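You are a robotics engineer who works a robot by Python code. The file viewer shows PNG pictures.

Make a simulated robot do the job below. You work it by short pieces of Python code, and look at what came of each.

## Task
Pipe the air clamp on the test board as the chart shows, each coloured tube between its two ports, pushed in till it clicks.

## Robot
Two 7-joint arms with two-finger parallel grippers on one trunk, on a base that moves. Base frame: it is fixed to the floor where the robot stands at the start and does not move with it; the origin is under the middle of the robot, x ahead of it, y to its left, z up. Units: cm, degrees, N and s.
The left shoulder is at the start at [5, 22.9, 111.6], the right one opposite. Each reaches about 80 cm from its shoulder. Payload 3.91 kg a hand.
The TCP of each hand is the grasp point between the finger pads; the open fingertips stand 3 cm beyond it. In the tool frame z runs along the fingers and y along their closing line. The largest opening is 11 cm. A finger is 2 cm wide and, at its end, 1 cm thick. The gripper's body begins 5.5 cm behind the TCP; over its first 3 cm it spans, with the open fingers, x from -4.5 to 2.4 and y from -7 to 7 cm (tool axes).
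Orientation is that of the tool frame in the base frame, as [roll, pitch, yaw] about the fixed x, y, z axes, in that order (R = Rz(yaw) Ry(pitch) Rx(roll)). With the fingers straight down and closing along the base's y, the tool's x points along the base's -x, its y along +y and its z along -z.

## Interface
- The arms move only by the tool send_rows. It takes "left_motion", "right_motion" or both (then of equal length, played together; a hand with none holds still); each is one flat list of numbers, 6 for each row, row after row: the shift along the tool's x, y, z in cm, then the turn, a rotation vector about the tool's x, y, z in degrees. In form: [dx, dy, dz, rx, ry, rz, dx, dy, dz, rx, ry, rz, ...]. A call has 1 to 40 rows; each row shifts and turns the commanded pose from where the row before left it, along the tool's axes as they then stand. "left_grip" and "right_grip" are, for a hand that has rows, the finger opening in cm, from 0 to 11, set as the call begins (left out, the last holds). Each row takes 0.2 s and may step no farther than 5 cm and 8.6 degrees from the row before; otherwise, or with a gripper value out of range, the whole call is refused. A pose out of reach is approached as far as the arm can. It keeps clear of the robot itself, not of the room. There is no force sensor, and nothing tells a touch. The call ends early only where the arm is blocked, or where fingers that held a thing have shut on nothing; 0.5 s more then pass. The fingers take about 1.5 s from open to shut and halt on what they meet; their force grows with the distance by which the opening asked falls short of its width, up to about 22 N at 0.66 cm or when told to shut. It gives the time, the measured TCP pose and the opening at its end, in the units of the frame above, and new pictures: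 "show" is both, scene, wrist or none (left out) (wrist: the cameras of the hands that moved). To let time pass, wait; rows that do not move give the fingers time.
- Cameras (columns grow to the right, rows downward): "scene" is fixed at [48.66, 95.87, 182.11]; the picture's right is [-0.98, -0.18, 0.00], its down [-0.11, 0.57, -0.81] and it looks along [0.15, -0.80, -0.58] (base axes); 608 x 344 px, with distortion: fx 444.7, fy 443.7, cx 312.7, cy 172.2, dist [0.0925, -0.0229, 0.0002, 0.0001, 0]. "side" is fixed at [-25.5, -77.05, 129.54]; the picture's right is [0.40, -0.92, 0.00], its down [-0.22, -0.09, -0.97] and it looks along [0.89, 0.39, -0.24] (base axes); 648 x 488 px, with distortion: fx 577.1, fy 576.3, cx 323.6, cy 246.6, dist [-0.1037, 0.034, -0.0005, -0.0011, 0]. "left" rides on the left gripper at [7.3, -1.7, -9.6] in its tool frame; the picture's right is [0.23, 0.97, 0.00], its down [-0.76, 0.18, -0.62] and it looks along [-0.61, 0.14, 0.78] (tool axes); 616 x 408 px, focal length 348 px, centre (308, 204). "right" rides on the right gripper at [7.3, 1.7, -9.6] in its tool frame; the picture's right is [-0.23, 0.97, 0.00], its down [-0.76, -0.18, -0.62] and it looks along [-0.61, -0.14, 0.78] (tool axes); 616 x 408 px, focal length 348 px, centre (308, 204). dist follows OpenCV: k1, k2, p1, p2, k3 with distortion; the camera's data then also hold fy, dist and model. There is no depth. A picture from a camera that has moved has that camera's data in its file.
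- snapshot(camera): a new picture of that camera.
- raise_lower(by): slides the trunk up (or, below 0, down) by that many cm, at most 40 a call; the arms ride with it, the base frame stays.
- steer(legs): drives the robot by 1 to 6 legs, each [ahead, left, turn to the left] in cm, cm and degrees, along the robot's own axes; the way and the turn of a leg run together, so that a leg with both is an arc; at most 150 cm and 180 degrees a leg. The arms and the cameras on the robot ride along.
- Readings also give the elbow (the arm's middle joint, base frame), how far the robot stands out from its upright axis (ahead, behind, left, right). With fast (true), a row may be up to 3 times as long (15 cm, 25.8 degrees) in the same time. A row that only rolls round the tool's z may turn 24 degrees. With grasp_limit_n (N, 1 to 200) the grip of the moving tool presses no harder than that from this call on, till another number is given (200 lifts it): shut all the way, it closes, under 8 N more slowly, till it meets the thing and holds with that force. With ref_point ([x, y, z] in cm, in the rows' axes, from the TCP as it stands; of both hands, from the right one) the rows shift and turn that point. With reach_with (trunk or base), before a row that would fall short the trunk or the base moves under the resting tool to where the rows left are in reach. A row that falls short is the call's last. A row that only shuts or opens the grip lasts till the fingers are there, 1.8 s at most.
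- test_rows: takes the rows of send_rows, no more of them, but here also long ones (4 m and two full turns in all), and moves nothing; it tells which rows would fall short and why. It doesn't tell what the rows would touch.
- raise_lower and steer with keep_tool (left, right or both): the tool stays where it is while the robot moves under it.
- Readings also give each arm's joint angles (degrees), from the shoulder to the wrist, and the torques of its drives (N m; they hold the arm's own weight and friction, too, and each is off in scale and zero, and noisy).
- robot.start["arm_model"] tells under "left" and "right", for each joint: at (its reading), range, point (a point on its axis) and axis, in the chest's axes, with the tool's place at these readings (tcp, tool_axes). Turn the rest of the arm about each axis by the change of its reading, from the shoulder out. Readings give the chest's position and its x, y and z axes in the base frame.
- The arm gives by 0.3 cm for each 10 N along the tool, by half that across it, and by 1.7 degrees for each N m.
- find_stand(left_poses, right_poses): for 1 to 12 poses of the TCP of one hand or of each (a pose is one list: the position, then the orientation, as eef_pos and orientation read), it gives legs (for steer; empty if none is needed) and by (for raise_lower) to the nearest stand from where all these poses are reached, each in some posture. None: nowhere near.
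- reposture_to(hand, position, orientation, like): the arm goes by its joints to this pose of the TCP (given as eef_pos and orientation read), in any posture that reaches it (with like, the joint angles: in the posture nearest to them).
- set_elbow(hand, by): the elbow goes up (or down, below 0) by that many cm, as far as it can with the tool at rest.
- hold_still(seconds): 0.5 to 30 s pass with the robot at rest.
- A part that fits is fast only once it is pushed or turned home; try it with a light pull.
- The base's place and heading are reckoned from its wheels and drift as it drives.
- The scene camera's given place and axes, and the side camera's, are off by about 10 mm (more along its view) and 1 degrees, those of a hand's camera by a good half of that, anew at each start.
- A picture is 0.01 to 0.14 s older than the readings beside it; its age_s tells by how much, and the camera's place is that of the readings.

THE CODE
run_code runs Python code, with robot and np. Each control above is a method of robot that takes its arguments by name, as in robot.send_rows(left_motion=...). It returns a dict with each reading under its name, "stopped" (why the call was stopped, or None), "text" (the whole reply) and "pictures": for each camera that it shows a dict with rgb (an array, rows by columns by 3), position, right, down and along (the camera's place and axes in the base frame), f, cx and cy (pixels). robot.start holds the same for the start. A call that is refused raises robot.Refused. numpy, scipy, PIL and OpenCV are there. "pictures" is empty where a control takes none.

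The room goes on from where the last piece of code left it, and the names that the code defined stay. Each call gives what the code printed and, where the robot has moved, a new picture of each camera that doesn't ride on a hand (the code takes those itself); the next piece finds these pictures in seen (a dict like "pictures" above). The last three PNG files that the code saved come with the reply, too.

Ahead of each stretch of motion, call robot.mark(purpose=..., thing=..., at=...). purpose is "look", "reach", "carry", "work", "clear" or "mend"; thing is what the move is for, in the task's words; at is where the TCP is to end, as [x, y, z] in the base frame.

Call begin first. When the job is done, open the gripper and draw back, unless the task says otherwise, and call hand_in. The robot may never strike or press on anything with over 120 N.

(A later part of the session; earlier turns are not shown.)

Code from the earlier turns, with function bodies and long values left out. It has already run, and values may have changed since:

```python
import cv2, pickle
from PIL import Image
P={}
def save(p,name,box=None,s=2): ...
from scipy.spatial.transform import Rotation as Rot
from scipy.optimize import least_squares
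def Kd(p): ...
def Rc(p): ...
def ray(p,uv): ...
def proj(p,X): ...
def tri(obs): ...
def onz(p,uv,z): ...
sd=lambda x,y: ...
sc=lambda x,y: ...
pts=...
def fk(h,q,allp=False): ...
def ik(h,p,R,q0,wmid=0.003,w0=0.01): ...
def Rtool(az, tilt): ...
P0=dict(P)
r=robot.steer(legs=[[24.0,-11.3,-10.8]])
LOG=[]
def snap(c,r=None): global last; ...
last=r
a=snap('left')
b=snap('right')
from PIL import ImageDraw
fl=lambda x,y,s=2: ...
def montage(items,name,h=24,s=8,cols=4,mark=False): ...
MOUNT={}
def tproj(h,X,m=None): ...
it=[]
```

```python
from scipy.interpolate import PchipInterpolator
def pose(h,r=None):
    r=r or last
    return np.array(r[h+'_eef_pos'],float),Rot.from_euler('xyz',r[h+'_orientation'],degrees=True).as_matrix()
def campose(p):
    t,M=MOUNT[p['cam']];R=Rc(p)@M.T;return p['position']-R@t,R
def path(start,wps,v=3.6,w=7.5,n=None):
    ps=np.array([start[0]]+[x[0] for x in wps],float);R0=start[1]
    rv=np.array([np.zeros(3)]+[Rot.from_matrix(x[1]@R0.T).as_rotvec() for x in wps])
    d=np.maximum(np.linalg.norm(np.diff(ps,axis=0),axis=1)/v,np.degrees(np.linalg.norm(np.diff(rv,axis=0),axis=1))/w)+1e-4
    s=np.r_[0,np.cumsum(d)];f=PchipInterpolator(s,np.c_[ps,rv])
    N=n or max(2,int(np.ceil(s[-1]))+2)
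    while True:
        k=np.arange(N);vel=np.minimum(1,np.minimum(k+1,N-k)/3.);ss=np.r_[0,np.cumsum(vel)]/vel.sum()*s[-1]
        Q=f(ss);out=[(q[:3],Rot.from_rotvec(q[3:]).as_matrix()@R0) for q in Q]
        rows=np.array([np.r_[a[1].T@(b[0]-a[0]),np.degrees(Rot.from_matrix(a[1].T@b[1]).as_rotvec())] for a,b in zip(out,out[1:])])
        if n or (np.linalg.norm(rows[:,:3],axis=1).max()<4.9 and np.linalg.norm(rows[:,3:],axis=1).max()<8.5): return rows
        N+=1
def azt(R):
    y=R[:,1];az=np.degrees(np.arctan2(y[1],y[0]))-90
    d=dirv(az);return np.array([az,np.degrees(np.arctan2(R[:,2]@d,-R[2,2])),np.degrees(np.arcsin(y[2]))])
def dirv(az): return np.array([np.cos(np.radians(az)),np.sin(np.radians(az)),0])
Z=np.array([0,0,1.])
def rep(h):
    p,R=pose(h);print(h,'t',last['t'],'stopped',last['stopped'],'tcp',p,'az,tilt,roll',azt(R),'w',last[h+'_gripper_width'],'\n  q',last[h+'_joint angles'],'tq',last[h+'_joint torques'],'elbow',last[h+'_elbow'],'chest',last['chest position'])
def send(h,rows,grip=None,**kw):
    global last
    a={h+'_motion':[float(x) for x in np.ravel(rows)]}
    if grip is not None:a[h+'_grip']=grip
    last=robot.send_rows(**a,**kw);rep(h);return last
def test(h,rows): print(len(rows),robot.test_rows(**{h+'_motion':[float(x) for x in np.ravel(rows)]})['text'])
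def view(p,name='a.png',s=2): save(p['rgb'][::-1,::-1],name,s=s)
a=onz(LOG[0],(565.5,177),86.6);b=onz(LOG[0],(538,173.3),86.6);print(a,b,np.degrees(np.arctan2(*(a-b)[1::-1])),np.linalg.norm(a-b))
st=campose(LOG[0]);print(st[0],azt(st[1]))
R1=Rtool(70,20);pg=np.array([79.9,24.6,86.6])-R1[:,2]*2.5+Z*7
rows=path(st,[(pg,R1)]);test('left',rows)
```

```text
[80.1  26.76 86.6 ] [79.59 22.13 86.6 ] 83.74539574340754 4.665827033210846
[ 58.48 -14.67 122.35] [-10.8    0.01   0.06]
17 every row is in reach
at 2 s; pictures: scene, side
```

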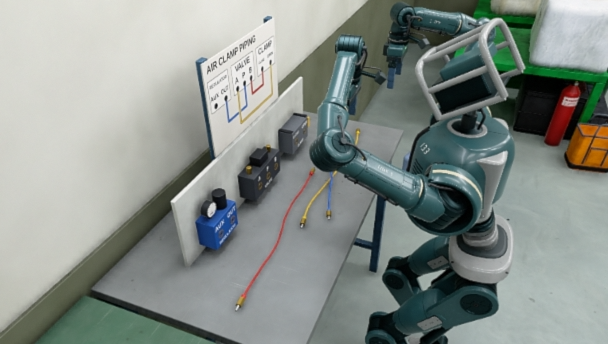

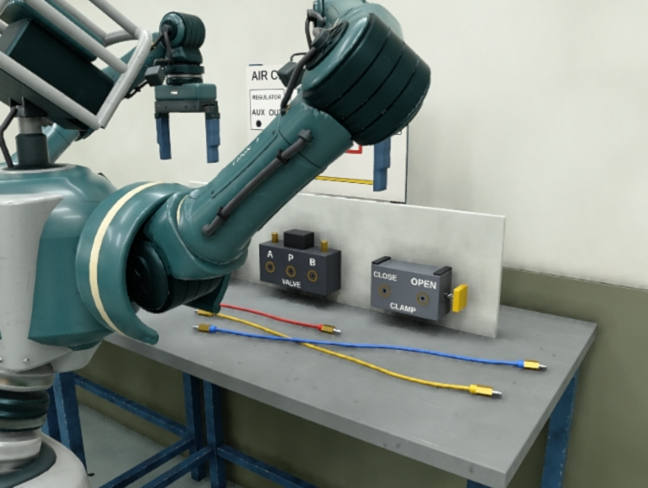

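```python
sA=snap('side');sB=snap('scene');sA['hands']=sB['hands']={h:campose(LOG[i]) for i,h in enumerate(('left','right'))}
R1=Rtool(83.7,20);pg=np.array([79.9,24.3,86.6])-R1[:,2]*2.5+Z*5
rows=path(st,[(pg,R1)])
robot.mark(purpose='reach',thing='red tube',at=(pg-Z*5).round(1).tolist())
send('left',rows[:7],grip=4.5);a=snap('left')
send('left',rows[7:]);b=snap('left');print(a['id'],b['id'],pg,campose(b)[0])
view(a,'a.png');view(b,'b.png')
```

```text
left t 4.1 stopped None tcp [ 66.77   0.66 110.44] az,tilt,roll [27.03  7.64  3.96] w 4.5 
  q [126.8, 47.9, -101.5, 109.5, -68.7, 102.2, -82.6] tq [14.06, -2.01, 7.69, -3.67, -0.26, 0.03, 0.05] elbow [54.06, 25.93, 124.5] chest [23.21, -13.66, 111.64]
left t 6.5 stopped None tcp [79.62 23.57 93.54] az,tilt,roll [83.9 19.9 -0. ] w 4.5 
  q [110.4, 61.3, -119.4, 85.6, -97.3, 88.6, -62.6] tq [15.05, -2.46, 8.06, -1.85, -0.45, 0.14, 0.12] elbow [52.72, 30.75, 116.63] chest [23.31, -13.63, 111.72]
6 7 [79.81 23.45 93.95] [79.78 23.61 93.75]
at 6 s; pictures: scene, side, a.png, b.png
```

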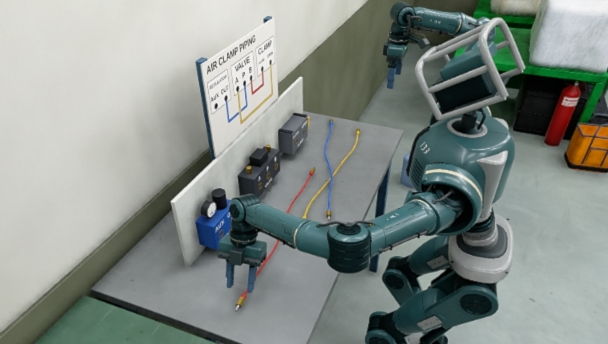

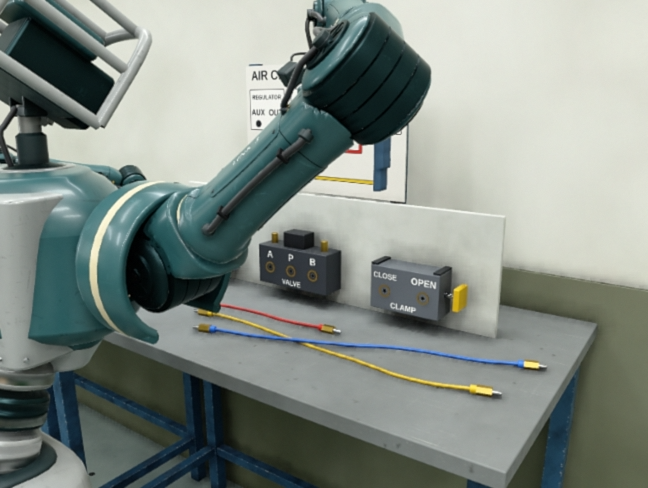

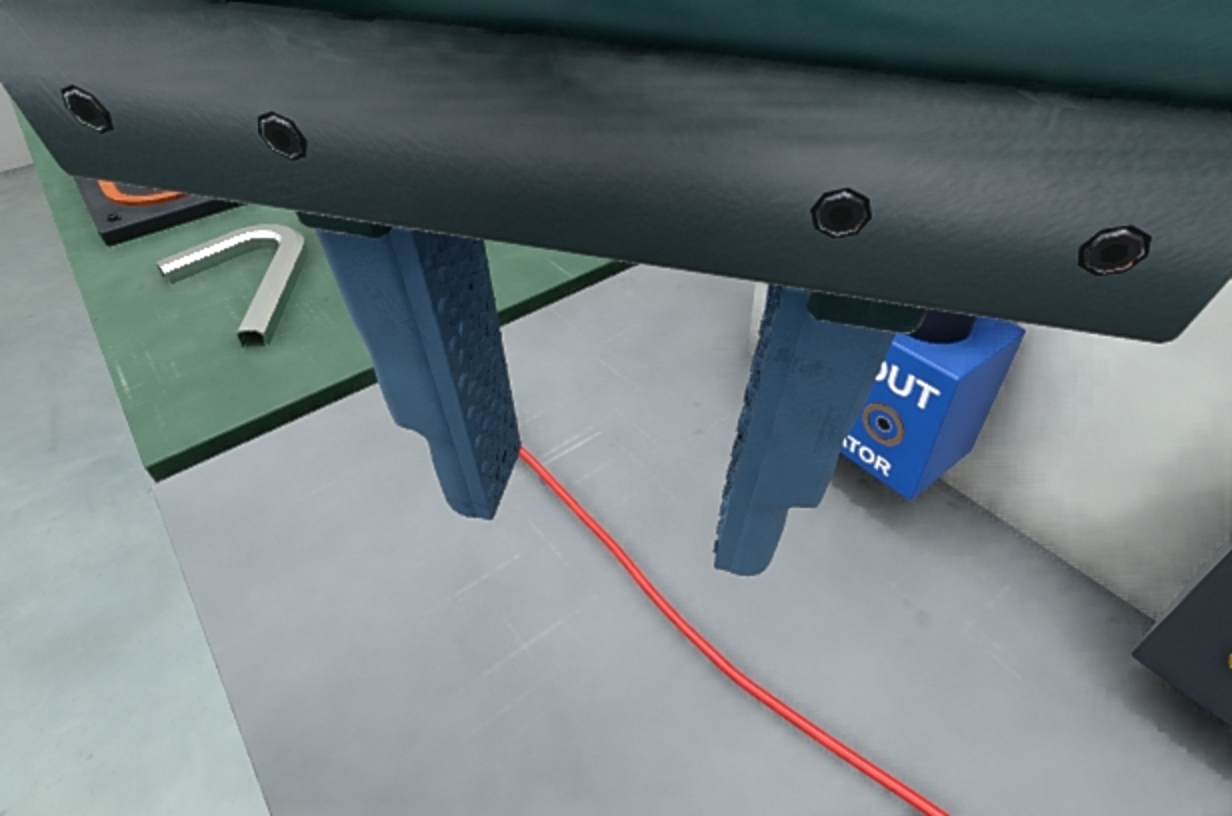

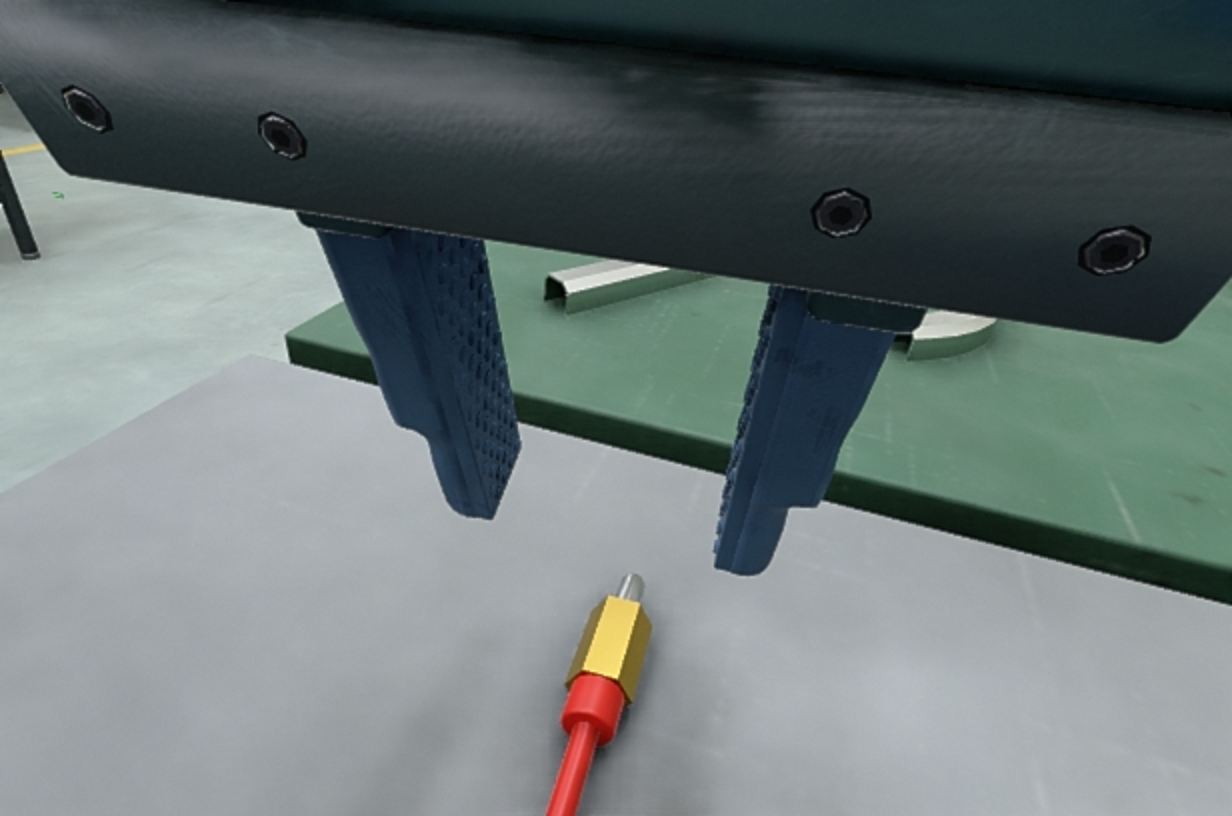

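```python
c=snap('left');print(c['id'],campose(c)[0],azt(campose(c)[1]));print(campose(b)[0],azt(campose(b)[1]),campose(a)[0],azt(campose(a)[1]))
r=robot.snapshot(camera='left');print(r.keys(),r['pictures']['left']['position'],c['position'])
s1=snap('scene');s1['hands']={'left':campose(c)}
def shift(p,q,box):
    x0,y0,x1,y1=box;f=lambda p:cv2.cvtColor(p['rgb'][y0:y1,x0:x1],cv2.COLOR_RGB2GRAY).astype(np.float32)
    return cv2.findTransformECC(f(p),f(q),np.eye(2,3,dtype=np.float32),cv2.MOTION_TRANSLATION)[1][:,2]
print(shift(b,c,(270,20,350,130)))
montage([(c,(312,80),'redL'),(c,(308,150),'fing')],'a.png',h=64,s=6,cols=2)
montage([(a,fl(884,424),'OUT'),(s1,(240,290),'scene'),(LOG[0],fl(128,465),'redL'),(sA,(188,150),'side'),(LOG[3],sd(82,719),'side')],'b.png',h=32,s=8,cols=3)
```

```text
8 [79.78 23.61 93.75] [83.84 19.91  0.05]
[79.78 23.61 93.75] [83.84 19.91  0.05] [ 66.94   0.69 110.62] [26.98  7.58  4.05]
dict_keys(['stopped', 'text', 'taken', 'pictures']) [ 80.39  13.39 100.27] [ 80.39  13.39 100.27]
[0. 0.]
at 6 s; pictures: a.png, b.png
```

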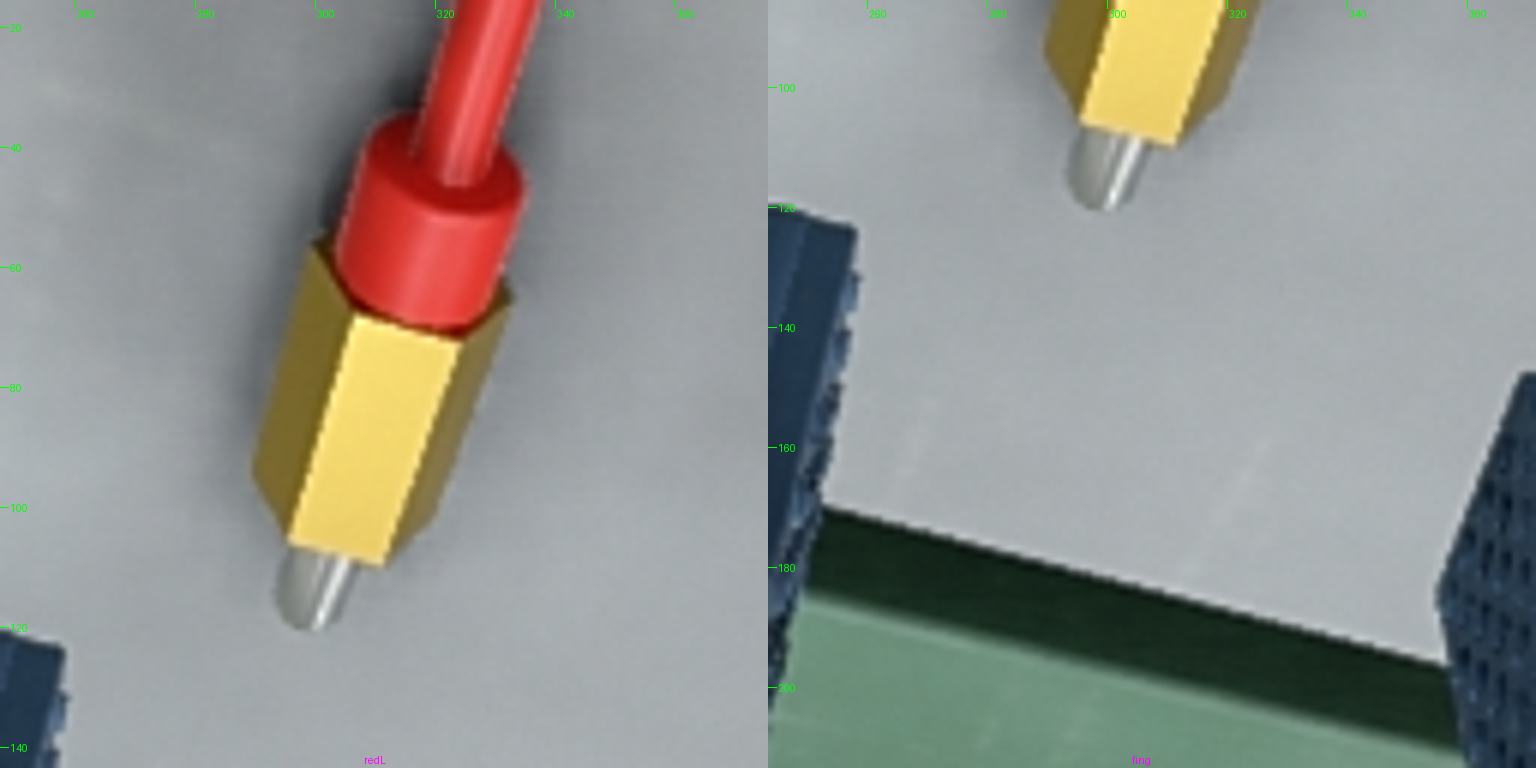

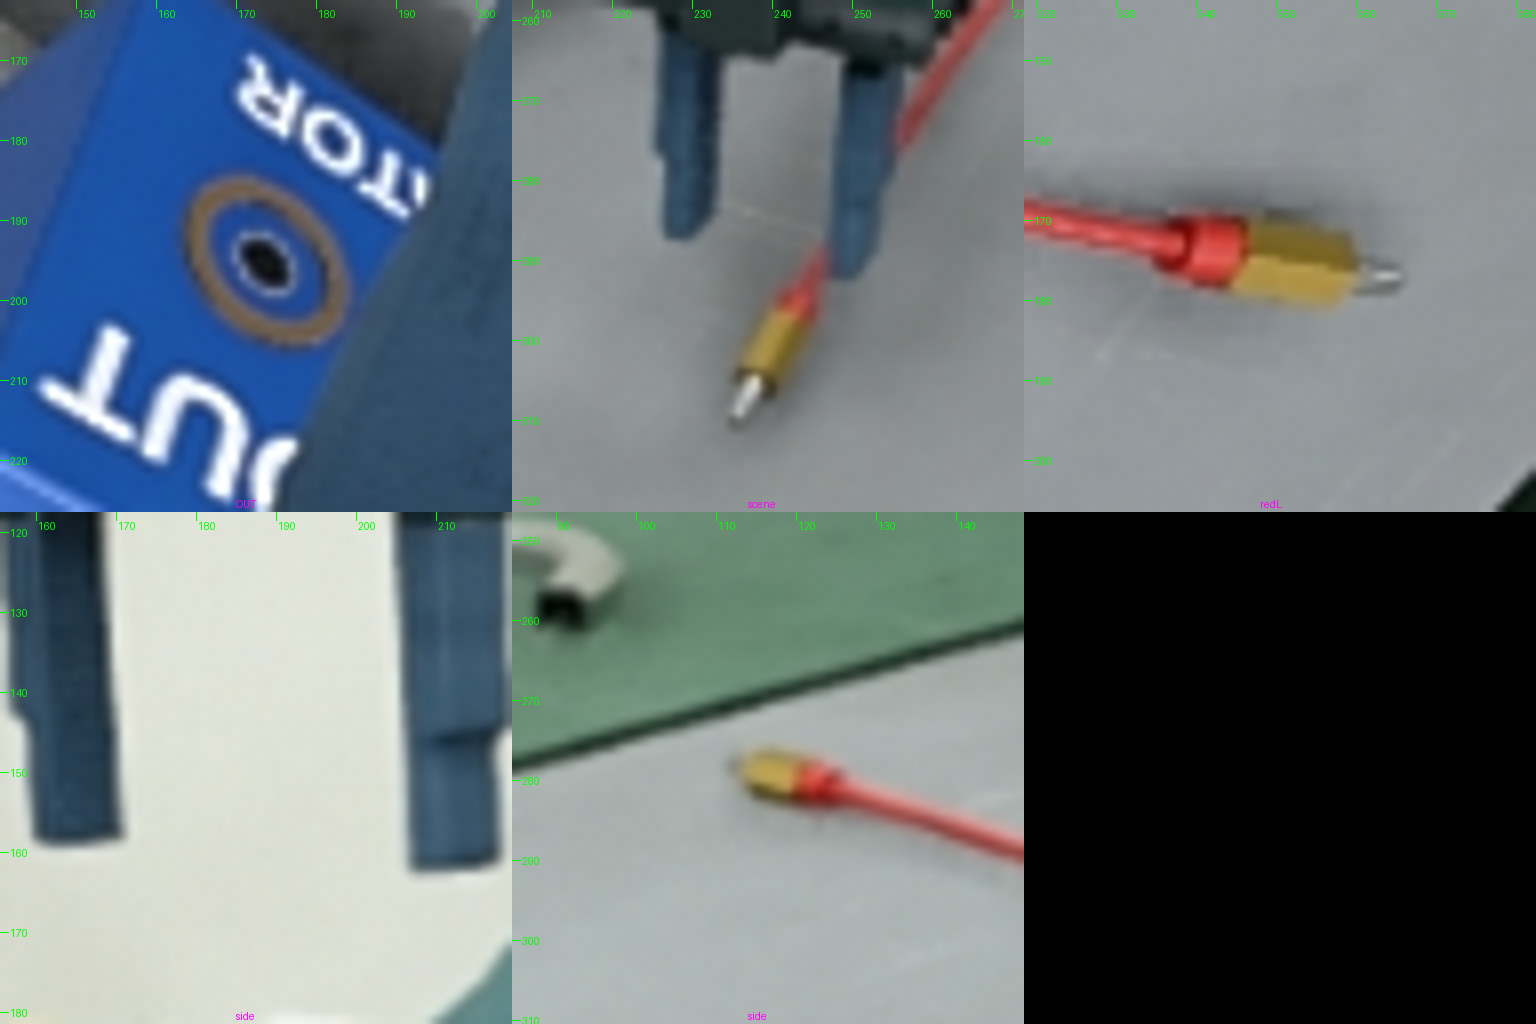

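```python
from scipy.ndimage import map_coordinates,gaussian_filter
from scipy.special import erf
PORTS=['AUX','OUT','A','P','B','CLOSE','OPEN']
S={'left':np.zeros(6),'right':np.zeros(6),'scene':np.zeros(6),'side':np.zeros(6),'board':np.array([-11.,86.5,93.2]),'hex':np.array([.87,2.5,1.5]),'zp':np.array([86.5]),'fing':np.array([.97,3.0,0.0]),'rr':np.array([1.1])}
for k,u in zip(PORTS,[25.4,19,1.3,-4.8,-10.8,-28.5,-37]):S[k]=np.array([float(u)])
def portX(k,S_=None):
    s=S_ or S;az,n,z=s['board'];return dirv(az)*n+dirv(az+90)*s[k][0]+Z*z
rv=lambda v:cv2.Rodrigues(np.radians(np.array(v,float)))[0]
def mount(h,s=None):
    s=s or S;t,M=MOUNT[h];return t+s[h][:3],M@rv(s[h][3:])
def hpose(p,s=None):
    s=s or S
    if 'cp' not in p:p['cp']=campose(p)
    t,R=p['cp'];e=s.get('e%d'%p['id'],np.zeros(6));return t+e[:3],rv(e[3:])@R
def cal(p,s=None):
    s=s or S;c=p['cam']
    if c in MOUNT:
        t,R=hpose(p,s);mt,M=mount(c,s);pos=t+R@mt;RR=R@M
    else:
        if 'Rc' not in p:p['Rc']=Rc(p)
        pos=p['position']+s[c][:3];RR=p['Rc']@rv(s[c][3:])
    q=dict(p);q.update(position=pos,right=RR[:,0],down=RR[:,1],along=RR[:,2],RR=RR);return q
def fproj(q,X):
    Xc=(np.asarray(X)-q['position'])@q['RR'];x=Xc[...,0]/Xc[...,2];y=Xc[...,1]/Xc[...,2]
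    if 'dist' in q:
        k1,k2,p1,p2,_=q['dist'];r2=x*x+y*y;f=1+k1*r2+k2*r2*r2;x,y=x*f+2*p1*x*y+p2*(r2+2*x*x),y*f+p1*(r2+2*y*y)+2*p2*x*y
    return np.stack([x*q['f']+q['cx'],y*q.get('fy',q['f'])+q['cy']],-1)
def ringfit(p,uv,mask=None,dbg=False):
    q=cal(p);n=dirv(S['board'][0]);U=dirv(S['board'][0]+90)
    o,v=ray(q,uv);X=o+v*(S['board'][1]-n@o)/(n@v);dist=np.linalg.norm(X-o);pix=dist/q['f'];h=int(2.4/pix)
    yy,xx=np.mgrid[max(0,int(uv[1])-h):min(p['rgb'].shape[0],int(uv[1])+h+1),max(0,int(uv[0])-h):min(p['rgb'].shape[1],int(uv[0])+h+1)]
    K,d=Kd(q);w=cv2.undistortPoints(np.stack([xx,yy],-1).reshape(-1,1,2).astype(float),K,d)[:,0];V=np.c_[w,np.ones(len(w))]@q['RR'].T
    W=o+V*((S['board'][1]-n@o)/(V@n))[:,None]-X;ab=np.c_[W@U,W[:,2]];im=p['rgb'][yy,xx].reshape(-1,3).astype(float);g=im[:,0]-im[:,2]
    m=(np.linalg.norm(ab,axis=1)<1.75)&(np.linalg.norm(ab,axis=1)>.65)
    if mask is not None:m&=mask[yy,xx].ravel()
    ab=ab[m];g=g[m]
    def f(x):
        r=np.linalg.norm(ab-x[:2],axis=1);sg=pix*1.2;return x[3]+x[4]*.5*(erf((r-x[2]+x[5])/sg)-erf((r-x[2]-x[5])/sg))-g
    s=least_squares(f,[0,0,1.1,np.percentile(g,20),np.percentile(g,90)-np.percentile(g,20),.18],loss='soft_l1',f_scale=8)
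    C=X+U*s.x[0]+Z*s.x[1];return fproj(q,C),s.x[2]/np.linalg.norm(C-o)
OBS=[];RING=[]
def addport(p,k,uv=None,mask=None,sg=.3):
    uv=fproj(cal(p),portX(k)) if uv is None else uv
    c,a=ringfit(p,uv,mask);c,a=ringfit(p,c,mask);print(p['id'],k,np.array(uv),c,round(a*np.linalg.norm(cal(p)['position']-portX(k)),3))
    OBS.append((p['id'],('port',k),c,sg))
    if p['cam'] in MOUNT:RING.append((p['id'],k,a))
for k in PORTS:
    addport(LOG[3],k,sd(*pts[k][0]),sg=.4);OBS.append((2,('port',k),np.array(sc(*pts[k][1])),.7))
for k,uv in [('A',(645,375)),('P',(724,390)),('B',(806,406)),('OUT',(426,332)),('OPEN',(1201,482))]:addport(LOG[0],k,fl(*uv))
addport(LOG[1],'OPEN',fl(501,335));addport(LOG[1],'CLOSE',fl(390,351));addport(LOG[6],'OUT',fl(884,424))
for k,v in dict(redL=[79.8,24.4,84],yelL=[69.5,-8.2,95],bluL=[62.1,-13.5,98],bluR=[69,-74,-90],yelR=[57,-68,-90],redR=[71,-36,-95]).items():
    S[k]=np.array(v,float);OBS.append((3,('plug',k,'c'),np.array(sd(*pts[k][0])),.8));OBS.append((2,('plug',k,'c'),np.array(sc(*pts[k][1])),.8))
def plugpt(w,s):
    r,L,T=s['hex']
    if w=='c':return np.zeros(3)
    if w=='tip':return np.array([L/2+T,0,0])
    a=np.radians(w[1]);return np.array([w[0]*L/2,r*np.sin(a),r*np.cos(a)])  # (front/rear, angle from top toward plug's left)
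def add(i,key,uv,sg=.5):OBS.append((i,key,np.array(uv,float),sg))
for w,uv in [((-1,-30),(306.3,68.3)),((-1,30),(324.5,72.5)),((1,-30),(295.5,106)),((1,30),(311.7,110)),((-1,-90),(299.5,56)),((-1,90),(333.5,64.5)),((1,-90),(289.3,94.5)),((1,90),(319.8,102))]:add(7,('plug','redL',w),uv)
for w,uv in [((-1,30),(546.4,174.5)),((1,30),(560.5,176.5)),((1,-30),(558,181)),((-1,-30),(543.9,179.1)),('tip',(565.5,177))]:add(0,('plug','redL',w),uv,.7)
add(2,('plug','redL','tip'),(235.4,310.5),.7)
add(0,('plug','yelL','c'),(352,103.8),.7);add(0,('plug','yelL','tip'),(370.3,104.4),.7);add(0,('plug','bluL','c'),(316.2,44.4),.7);add(0,('plug','bluL','tip'),(337.3,41.8),.7)
add(1,('plug','bluR','c'),(226.7,218.1),.7);add(1,('plug','bluR','tip'),(215.8,223.7),.7);add(1,('plug','yelR','c'),(217.8,148.3),.7);add(1,('plug','yelR','tip'),(204.3,155),.7);add(0,('plug','redR','tip'),(130,104),.8);add(1,('plug','redR','tip'),(438.3,149.8),.8)
add(3,('plug','redR','tip'),(340.3,331),.8);add(3,('plug','yelR','tip'),(501.2,393.5),.8);add(3,('plug','bluR','tip'),(546.2,366.6),.8)
for i,w,L in [(0,11,[(1,-1,175,105.8),(-1,-1,175.3,148.5),(1,1,440,162.3),(-1,1,420.7,197.2)]),(1,11,[(1,-1,165.2,155.3),(-1,-1,185.5,191.2),(1,1,440.7,95.2),(-1,1,440.8,139.8)]),(7,4.5,[(1,-1,258.3,123.7),(1,1,369,147.5),(-1,1,354.7,184.2)])]:
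    for x,y,u,v in L:add(i,('fing',i,x,y*w/2),(u,v))
add(2,('fing',7,-1,-2.25),(230.75,287.6),.6);add(2,('fing',7,-1,2.25),(247.1,292.1),.6);add(3,('fing',0,0,6),(165.2,158.6),.7);add(3,('fing',0,0,-6),(212.4,161.8),.7)
def worldpt(key,s):
    if key[0]=='port':return portX(key[1],s)
    if key[0]=='pt':return s[key[1]]
    if key[0]=='plug':
        x,y,az=s[key[1]];l=plugpt(key[2],s);return np.array([x,y,s['zp'][0]])+dirv(az)*l[0]+dirv(az+90)*l[1]+Z*l[2]
    if key[0]=='fing':
        t,R=hpose(LOG[key[1]],s);return t+R@np.array([key[2]*s['fing'][0],key[3]+np.sign(key[3])*s['fing'][2],s['fing'][1]])
def BA(show=True):
    global SD
    ids=sorted({o[0] for o in OBS}|{o[1][1] for o in OBS if o[1][0]=='fing'})
    for i in ids:
        if LOG[i]['cam'] in MOUNT:S.setdefault('e%d'%i,np.zeros(6))
    keys=list(S);ix=np.cumsum([0]+[len(S[k]) for k in keys]);x0=np.concatenate([S[k] for k in keys])
    un=lambda x:{k:x[ix[j]:ix[j+1]] for j,k in enumerate(keys)}
    def f(x):
        s=un(x);Q={i:cal(LOG[i],s) for i in ids};r=[(fproj(Q[i],worldpt(key,s))-uv)/sg for i,key,uv,sg in OBS]
        r.append([(s['rr'][0]/np.linalg.norm(Q[i]['position']-portX(k,s))-a)*347.7/.15 for i,k,a in RING])
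        for k in keys:
            if k in MOUNT:r.append(s[k]/[.35,.35,.35,.45,.45,.45])
            elif k in('scene','side'):r.append(s[k]/[2,2,1.2,1,1,1])
            elif k[0]=='e' and k[1:].isdigit():r.append(s[k]/[.09,.09,.09,.08,.08,.08])
        r.append((s['fing']-[1,3,0])/[.06,.05,.03]);r.append((x-x0)*1e-3)
        return np.concatenate(r)
    o=least_squares(f,x0,loss='soft_l1',f_scale=2);S.update({k:v.copy() for k,v in un(o.x).items()});SD=un(np.sqrt(np.diag(np.linalg.inv(o.jac.T@o.jac))))
    for k in keys:
        if show is True or k in show:print(k,S[k].round(3).tolist(),'+-',SD[k])
    e=o.fun[:2*len(OBS)].reshape(-1,2);print('rms',np.sqrt((e**2).mean()),[(OBS[j][0],OBS[j][1],e[j].round(1).tolist()) for j in np.where(np.abs(e).max(1)>2)[0]])
BA()
```

```text
3 AUX [196.67 251.  ] [196.64 251.14] 0.801
3 OUT [214.33 254.67] [214.44 254.9 ] 0.875
3 A [269.67 266.67] [269.7  266.51] 1.017
3 P [290.33 270.67] [290.33 270.81] 1.026
3 B [312.   275.33] [312.04 275.4 ] 1.037
3 CLOSE [384.   290.33] [383.88 290.36] 1.031
3 OPEN [422.33 298.33] [422.11 298.12] 1.044
0 A [292.75 219.75] [292.95 219.76] 1.047
0 P [253.25 212.25] [253.49 212.07] 1.052
0 B [212.25 204.25] [212.59 204.16] 1.055
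0 OUT [402.25 241.25] [402.16 241.01] -1.626
0 OPEN [ 14.75 166.25] [ 14.83 165.78] 1.074
1 OPEN [364.75 239.75] [364.64 239.46] 1.073
1 CLOSE [420.25 231.75] [420.4  231.28] 1.075
6 OUT [173.25 195.25] [174.1 195.3] 1.048
left [0.107, -0.124, -0.268, 0.051, 0.129, -0.078] +- [0.06 0.04 0.08 0.21 0.13 0.1 ]
right [-0.302, 0.298, 0.141, -0.825, -0.245, 0.148] +- [0.06 0.07 0.07 0.25 0.24 0.1 ]
scene [0.603, -0.148, 0.014, -0.21, 0.755, 0.426] +- [0.92 0.34 0.89 0.28 0.33 0.4 ]
side [-0.293, 0.526, -0.22, -0.603, 0.495, 0.22] +- [0.41 0.37 0.4  0.21 0.17 0.15]
board [-12.165, 86.955, 92.47] +- [0.14 0.13 0.15]
hex [0.855, 2.429, 1.387] +- [0.01 0.03 0.06]
zp [85.809] +- [0.14]
fing [0.959, 3.007, 0.063] +- [0.01 0.05 0.02]
rr [1.07] +- [0.01]
AUX [26.677] +- [0.25]
OUT [20.389] +- [0.21]
A [2.557] +- [0.21]
P [-3.45] +- [0.21]
B [-9.447] +- [0.22]
CLOSE [-27.202] +- [0.26]
OPEN [-35.59] +- [0.28]
redL [80.186, 24.946, 82.588] +- [0.08 0.12 0.42]
yelL [69.733, -8.137, 90.382] +- [0.13 0.1  2.97]
bluL [62.252, -13.481, 99.014] +- [0.12 0.1  2.46]
bluR [69.624, -74.365, -81.877] +- [0.23 0.27 3.82]
yelR [57.47, -68.113, -86.93] +- [0.17 0.23 3.1 ]
redR [71.33, -36.183, -96.486] +- [0.25 0.15 5.22]
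e0 [-0.005, -0.034, -0.095, 0.002, 0.013, -0.023] +- [0.08 0.08 0.09 0.08 0.08 0.07]
e1 [0.01, -0.02, 0.037, -0.025, -0.012, -0.0] +- [0.09 0.09 0.09 0.08 0.08 0.08]
e6 [0.008, 0.026, 0.004, 0.006, -0.003, 0.008] +- [0.08 0.07 0.08 0.08 0.08 0.08]
e7 [-0.014, 0.028, 0.046, 0.01, -0.001, 0.003] +- [0.08 0.08 0.08 0.08 0.08 0.08]
rms 0.45527217504589806 []
at 6 s; pictures: none, as the robot has not moved
```

```python
RING[:]=[x for x in RING if x[2]>0];BA(['left','board','zp','redL','hex'])
def grasp_pose(k,tilt=20,up=0):
    x,y,az=S[k];return np.array([x,y,S['zp'][0]+2.55+up])-dirv(az)*1.11,Rtool(az,tilt)
g=grasp_pose('redL');print(g[0])
robot.mark(purpose='reach',thing='red tube',at=g[0].round(1).tolist())
send('left',path(hpose(LOG[7]),[g],v=2.2));a=snap('left')
print(hpose(a)[0],azt(hpose(a)[1]))
def overlay(p,X,name=None,c=(312,160),h=64,s=6):
    uv=fproj(cal(p),np.array(X));return ov2(p,uv,c,h,s)
def ov2(p,uv,c=(312,160),h=64,s=6):
    montage([(p,c,str(p['id']))],'/tmp/t.bmp',h=h,s=s);im=Image.open('/tmp/t.bmp').copy();d=ImageDraw.Draw(im)
    for u,v in np.atleast_2d(uv):
        X=(u-int(round(c[0]))+h+.5)*s;Y=(v-int(round(c[1]))+h+.5)*s;d.ellipse([X-2,Y-2,X+2,Y+2],fill='magenta')
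    return im
def side_by(ims,name): Image.fromarray(np.hstack([np.array(i) for i in ims])).save(name)
HW=[(e,t) for e in(-1,1) for t in(-90,-30,30,90)]+['tip']
overlay(a,[worldpt(('plug','redL',w),S) for w in HW]).save('a.png')
```

```text
left [0.107, -0.122, -0.27, 0.053, 0.123, -0.081] +- [0.06 0.04 0.08 0.21 0.13 0.1 ]
board [-12.157, 86.96, 92.469] +- [0.14 0.13 0.15]
hex [0.855, 2.429, 1.387] +- [0.01 0.03 0.06]
zp [85.806] +- [0.14]
redL [80.187, 24.943, 82.585] +- [0.08 0.12 0.42]
rms 0.4550046017929808 []
[80.04 23.84 88.36]
left t 7.8 stopped None tcp [80.16 23.64 88.19] az,tilt,roll [82.63 20.    0.09] w 4.5 
  q [103.6, 60.1, -120.2, 83.8, -99.3, 81.6, -61.9] tq [15.48, -0.93, 7.73, -1.48, -0.52, -0.06, 0.03] elbow [53.75, 30.26, 114.59] chest [23.33, -13.63, 111.72]
[80.04 23.67 88.47] [82.72 20.1   0.22]
at 8 s; pictures: scene, side, a.png
```

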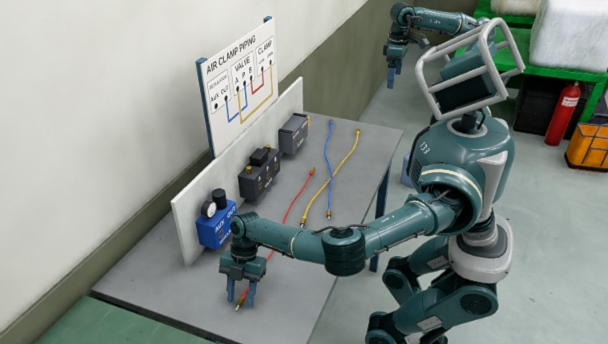

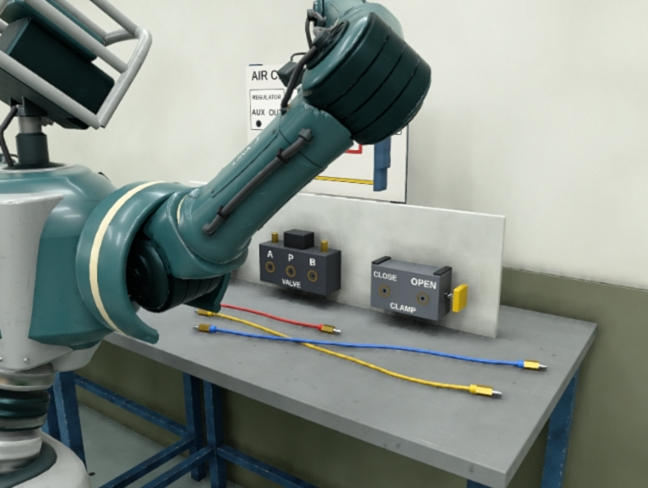

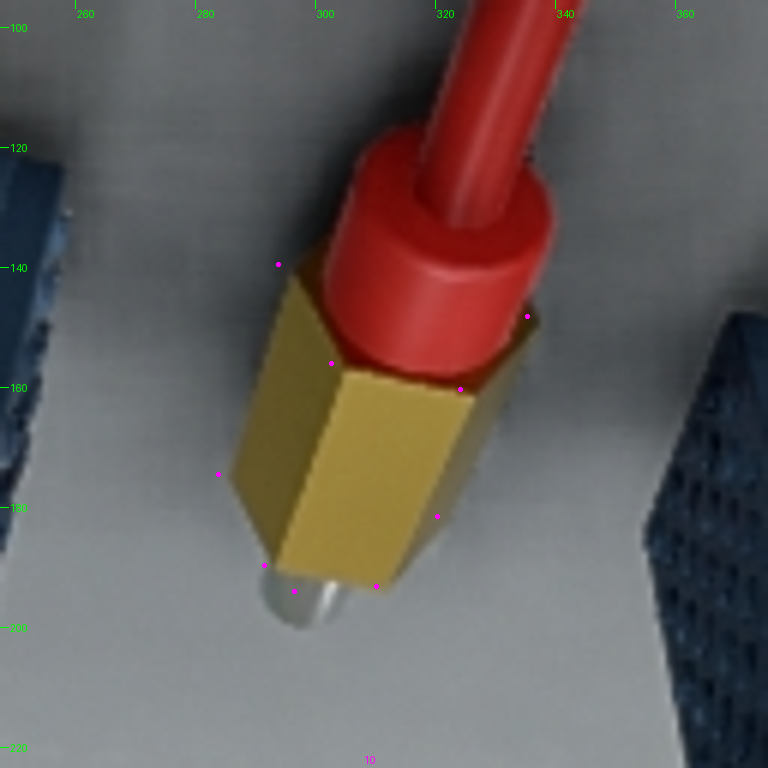

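```python
def px(X,Y,c=(312,160),h=64,s=6):return (c[0]-h+X/s-.5,c[1]-h+Y/s-.5)
for w,xy in [((-1,-30),(344,369)),((-1,30),(475,396)),((1,-30),(276,569)),((1,30),(388,592)),((-1,-90),(293,270)),((-1,90),(541,321)),((1,-90),(229,478))]:add(10,('plug','redL',w),px(*xy))
BA(['left','board','zp','redL','hex','e10'])
send('left',np.zeros((1,6)),grip=0);a=snap('left')
overlay(a,[worldpt(('plug','redL',w),S) for w in HW]).save('a.png')
```

```text
left [0.102, -0.126, -0.272, 0.07, 0.139, -0.08] +- [0.05 0.04 0.08 0.19 0.13 0.09]
board [-12.151, 86.927, 92.483] +- [0.14 0.12 0.14]
hex [0.856, 2.423, 1.389] +- [0.01 0.03 0.06]
zp [85.83] +- [0.12]
redL [80.146, 24.932, 82.486] +- [0.06 0.12 0.3 ]
e10 [0.048, -0.006, -0.01, 0.002, -0.004, 0.003] +- [0.06 0.07 0.07 0.08 0.08 0.08]
rms 0.4453126870431535 []
left t 8.8 stopped None tcp [80.14 23.64 88.19] az,tilt,roll [82.4 20.   0. ] w 1.57 
  q [103.6, 60.3, -120.2, 84.0, -99.4, 81.6, -62.0] tq [15.58, -1.27, 7.55, -2.01, -0.41, 0.11, 0.06] elbow [53.75, 30.26, 114.59] chest [23.32, -13.63, 111.72]
at 9 s; pictures: scene, side, a.png
```

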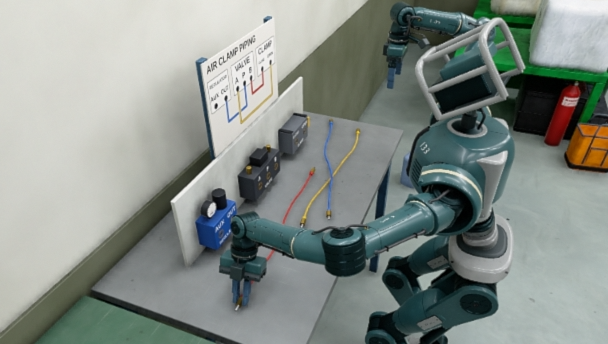

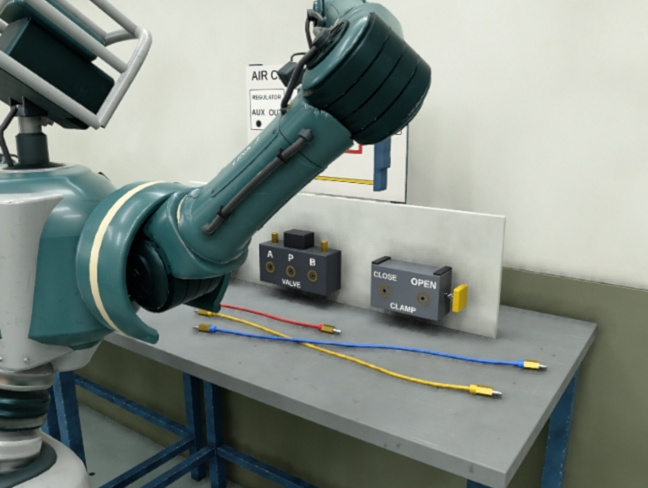

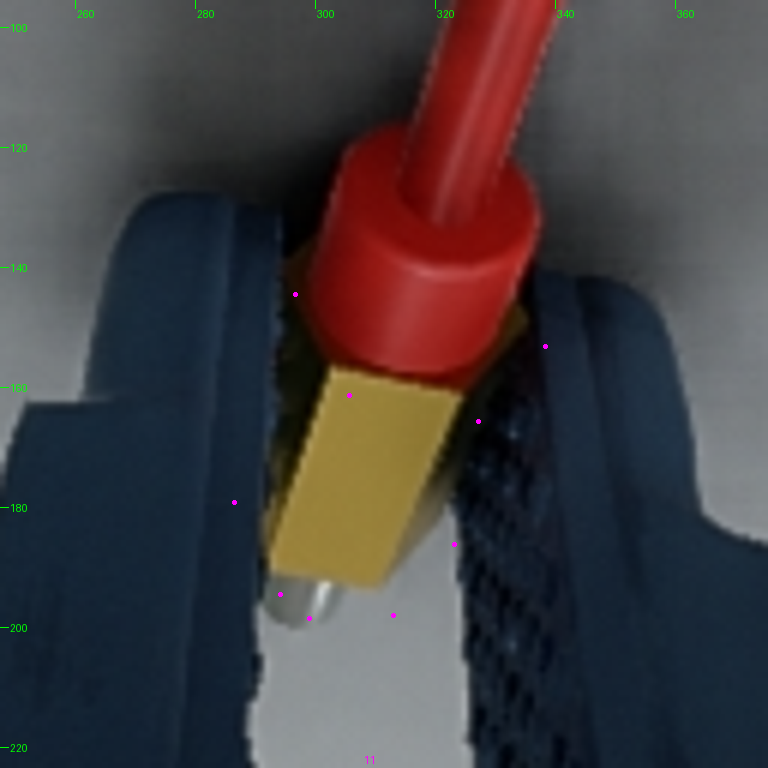

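```python
for p in LOG:
    if p['cam'] in MOUNT:print(p['id'],p['tcp'],campose(p)[0]-p['tcp'],np.degrees(Rot.from_matrix(campose(p)[1]@p['R'].T).as_rotvec()))
t,R=hpose(LOG[10]);tipT=R.T@(worldpt(('plug','redL','tip'),S)-t);tipT[1]=0;print(tipT,R.T@(worldpt(('plug','redL','c'),S)-t))
def port_pose(k,gap,tipT,tilt=20):
    az=S['board'][0];R=Rtool(az,tilt);return portX(k)-dirv(az)*gap-R@tipT,R
def NU(n,u,z):az=S['board'][0];return dirv(az)*n+dirv(az+90)*u+Z*z
def nu(X):az=S['board'][0];return np.array([dirv(az)@X,dirv(az+90)@X,X[2]])
g=port_pose('B',3,tipT);print(nu(t),nu(g[0]))
rows=path((t,R),[(NU(74,36,94),Rtool(74,20)),(NU(77,12,96),Rtool(18,20)),g],v=3.0,w=7)
test('left',rows)
robot.mark(purpose='carry',thing='red tube',at=g[0].round(1).tolist())
send('left',rows);a=snap('left');view(a,'a.png')
overlay(a,[portX('B')]).save('b.png')
```

```text
0 [ 58.5  -14.75 122.1 ] [-0.02  0.08  0.25] [ 0.08  0.08 -0.1 ]
1 [ 45.82 -48.59 120.94] [-0.15 -0.03 -0.09] [ 0.06  0.01 -0.01]
6 [ 66.77   0.66 110.44] [0.17 0.03 0.18] [ 0.05  0.09 -0.04]
7 [79.62 23.57 93.54] [0.16 0.04 0.21] [ 0.02  0.05 -0.06]
8 [79.62 23.57 93.54] [0.16 0.04 0.21] [ 0.02  0.05 -0.06]
10 [80.16 23.64 88.19] [-0.12  0.03  0.28] [0.12 0.11 0.09]
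11 [80.14 23.64 88.19] [-0.01 -0.    0.08] [-0.01  0.12  0.04]
[-2.72  0.    3.8 ] [-0.28  0.09  2.9 ]
[73.31 39.99 88.46] [80.07 -9.46 95.12]
20 every row is in reach
left t 13.3 stopped None tcp [ 76.   -26.07  94.69] az,tilt,roll [-12.33  20.2   -0.09] w 1.57 
  q [102.4, 7.0, -105.5, 79.4, -94.5, 71.9, -107.3] tq [20.81, 0.61, 8.06, -2.07, -0.55, -0.32, 0.09] elbow [62.48, 3.87, 117.75] chest [23.32, -13.63, 111.72]
at 13 s; pictures: scene, side, a.png, b.png
```

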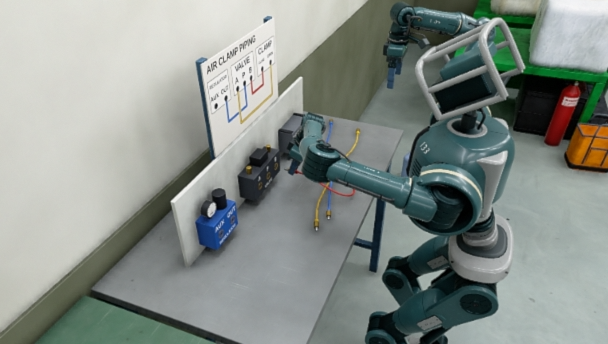

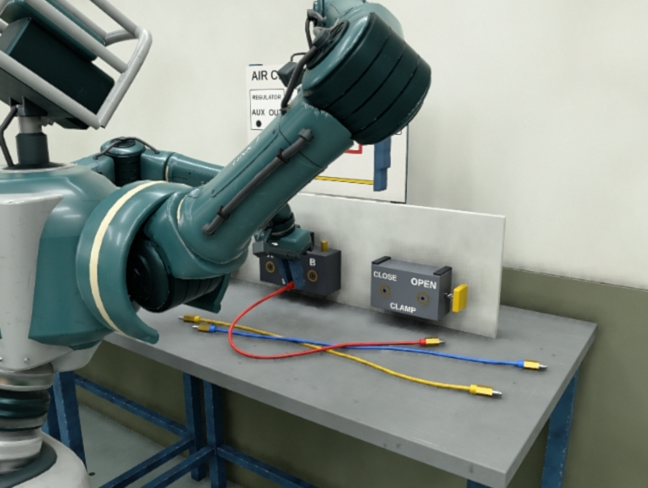

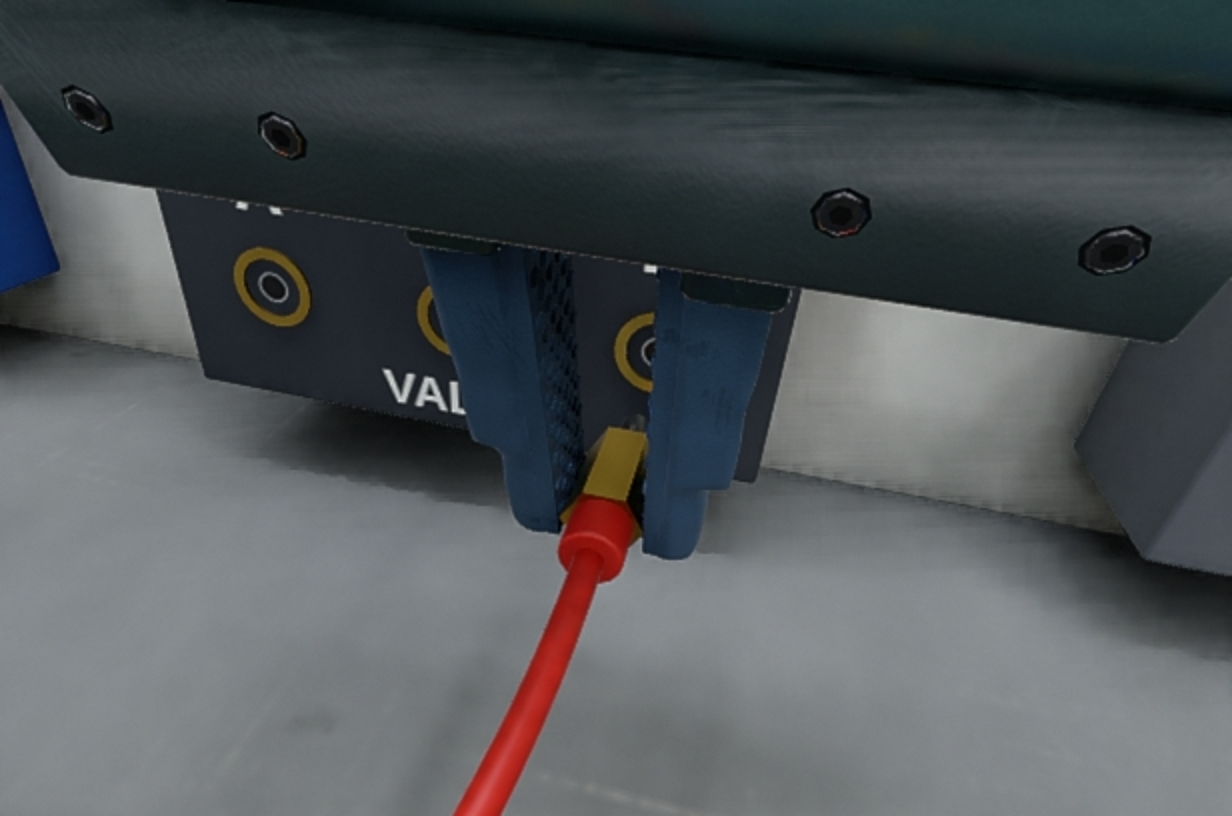

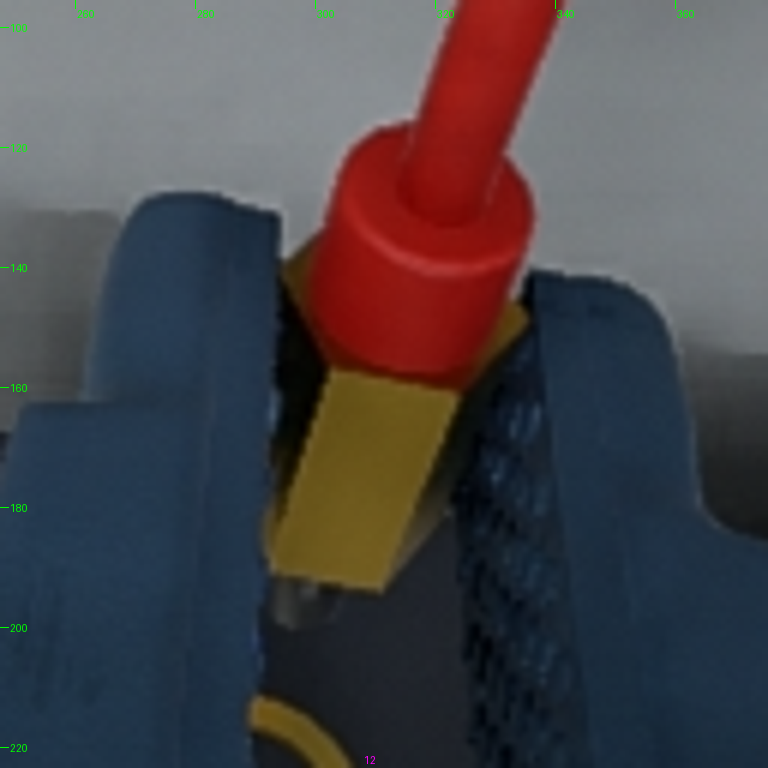

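```python
FM={}
m=np.ones((408,616),np.uint8)
cv2.fillPoly(m,[np.array([(262,123),(297,128),(289,280),(215,255)]),np.array([(333,138),(362,138),(412,285),(325,290),(321,180)]),np.array([(0,230),(616,323),(616,408),(0,408)])],0);FM['left']=m>0
addport(a,'A',fl(272,287),FM['left'],sg=.2);addport(a,'B',fl(657,353),FM['left'],sg=.3);RING.pop()
BA(['left','board','zp','hex','A','P','B','e12','rr'])
def inhand(h,obs,show=True):
    m=mount(h)
    def fr(x):
        R=rv([0,x[3],0])@rv([0,0,x[4]])@np.diag([-1.,1,-1])@rv([x[5],0,0]);return x[:3],R
    def f(x):
        c,R=fr(x);return np.r_[np.concatenate([(tproj(h,c+R@plugpt(w,S),m)-uv)/.4 for w,uv in obs]),x[1]/.05,x[4]/1.0,(x[3]-20)/5]
    o=least_squares(f,[-.3,0,2.9,20,0,0]);c,R=fr(o.x);tip=c+R@plugpt('tip',S)
    if show:print('inhand',o.x,'tip',tip,'rms',np.sqrt((o.fun**2).mean()).round(2))
    return tip,R[:,0],o.x
ob=[(w,np.array(px(*xy))) for w,xy in [((-1,-30),(331,368)),((-1,30),(461,393)),((1,-30),(267,569)),((1,30),(381,592)),((-1,-90),(279,270)),((-1,90),(529,318))]]
tipT,ax,xh=inhand('left',ob)
def offs(p,k,tipT):
    t,R=hpose(p);d=nu(portX(k))-nu(t+R@tipT);print('port - tip (n,u,z)',d,'hand',azt(R),'tcp',t);return d
offs(a,'B',tipT)
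ring=lambda k,r:[portX(k)+r*(dirv(S['board'][0]+90)*np.cos(t)+Z*np.sin(t)) for t in np.linspace(0,6.28,13)]
side_by([overlay(a,ring(k,1.07)+ring(k,.5),c=fproj(cal(a),portX(k)),h=40,s=8) for k in 'BA'],'a.png')
```

```text
12 A [479.25 263.75] [479.33 263.4 ] 1.095
12 B [286.75 230.75] [286.25 230.32] 1.102
left [0.097, -0.114, -0.261, 0.076, 0.103, -0.079] +- [0.05 0.03 0.07 0.17 0.12 0.08]
board [-12.162, 86.875, 92.542] +- [0.13 0.1  0.1 ]
hex [0.853, 2.415, 1.391] +- [0.01 0.03 0.06]
zp [85.869] +- [0.11]
rr [1.079] +- [0.01]
A [2.547] +- [0.19]
P [-3.452] +- [0.19]
B [-9.44] +- [0.19]
e12 [0.032, -0.014, -0.038, -0.009, 0.004, -0.005] +- [0.08 0.06 0.07 0.07 0.08 0.08]
rms 0.4496621929360658 []
inhand [-0.26  0.02  2.85 20.06 -0.4  -0.22] tip [-2.7   0.03  3.74] rms 0.38
port - tip (n,u,z) [3.26 0.02 0.33] hand [-12.42  20.08  -0.1 ] tcp [ 76.   -26.07  94.8 ]
at 13 s; pictures: a.png
```

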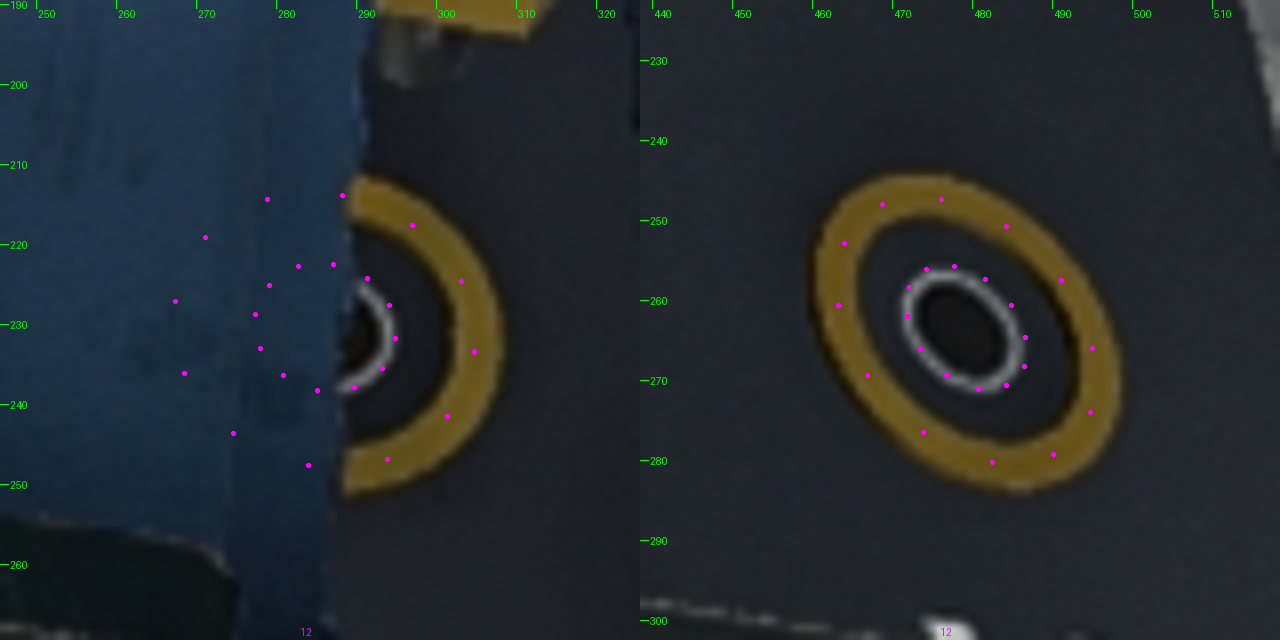

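```python
def rel(h,p,d,n=3,dR=None,grip=None):
    t,R=hpose(p);R2=R if dR is None else dR
    return send(h,path((t,R),[(t+NU(*d),R2)],n=n),grip=grip)
g=port_pose('B',.5,tipT)
robot.mark(purpose='carry',thing='red tube',at=g[0].round(1).tolist())
send('left',path(hpose(a),[g],n=3));a=snap('left')
addport(a,'A',None,FM['left'],sg=.2);BA(['left','board','e%d'%a['id'],'hex','rr'])
tipT,ax,xh=inhand('left',ob);d=offs(a,'B',tipT)
side_by([overlay(a,ring(k,1.08)+ring(k,.5),c=fproj(cal(a),portX(k)),h=40,s=8) for k in 'BA'],'a.png')
```

```text
left t 14.2 stopped None tcp [ 78.78 -26.61  95.08] az,tilt,roll [-12.37  20.2   -0.19] w 1.57 
  q [101.3, 5.0, -104.8, 71.4, -93.3, 71.9, -113.4] tq [20.34, 0.7, 7.07, -2.0, -0.55, -0.39, 0.08] elbow [62.7, 2.76, 117.0] chest [23.32, -13.63, 111.72]
13 A [508.85 237.92] [506.69 237.62] 1.084
left [0.102, -0.113, -0.273, 0.081, 0.095, -0.08] +- [0.05 0.03 0.07 0.16 0.12 0.08]
board [-12.16, 86.892, 92.534] +- [0.13 0.09 0.09]
hex [0.853, 2.417, 1.392] +- [0.01 0.03 0.06]
rr [1.081] +- [0.01]
e13 [-0.014, 0.064, 0.012, 0.004, -0.001, 0.008] +- [0.08 0.07 0.06 0.08 0.08 0.08]
rms 0.44343708574085 []
inhand [-0.26  0.02  2.85 20.07 -0.4  -0.22] tip [-2.7   0.03  3.74] rms 0.38
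port - tip (n,u,z) [ 0.44 -0.22 -0.03] hand [-12.53  20.14  -0.08] tcp [ 78.82 -26.45  95.15]
at 15 s; pictures: scene, side, a.png
```

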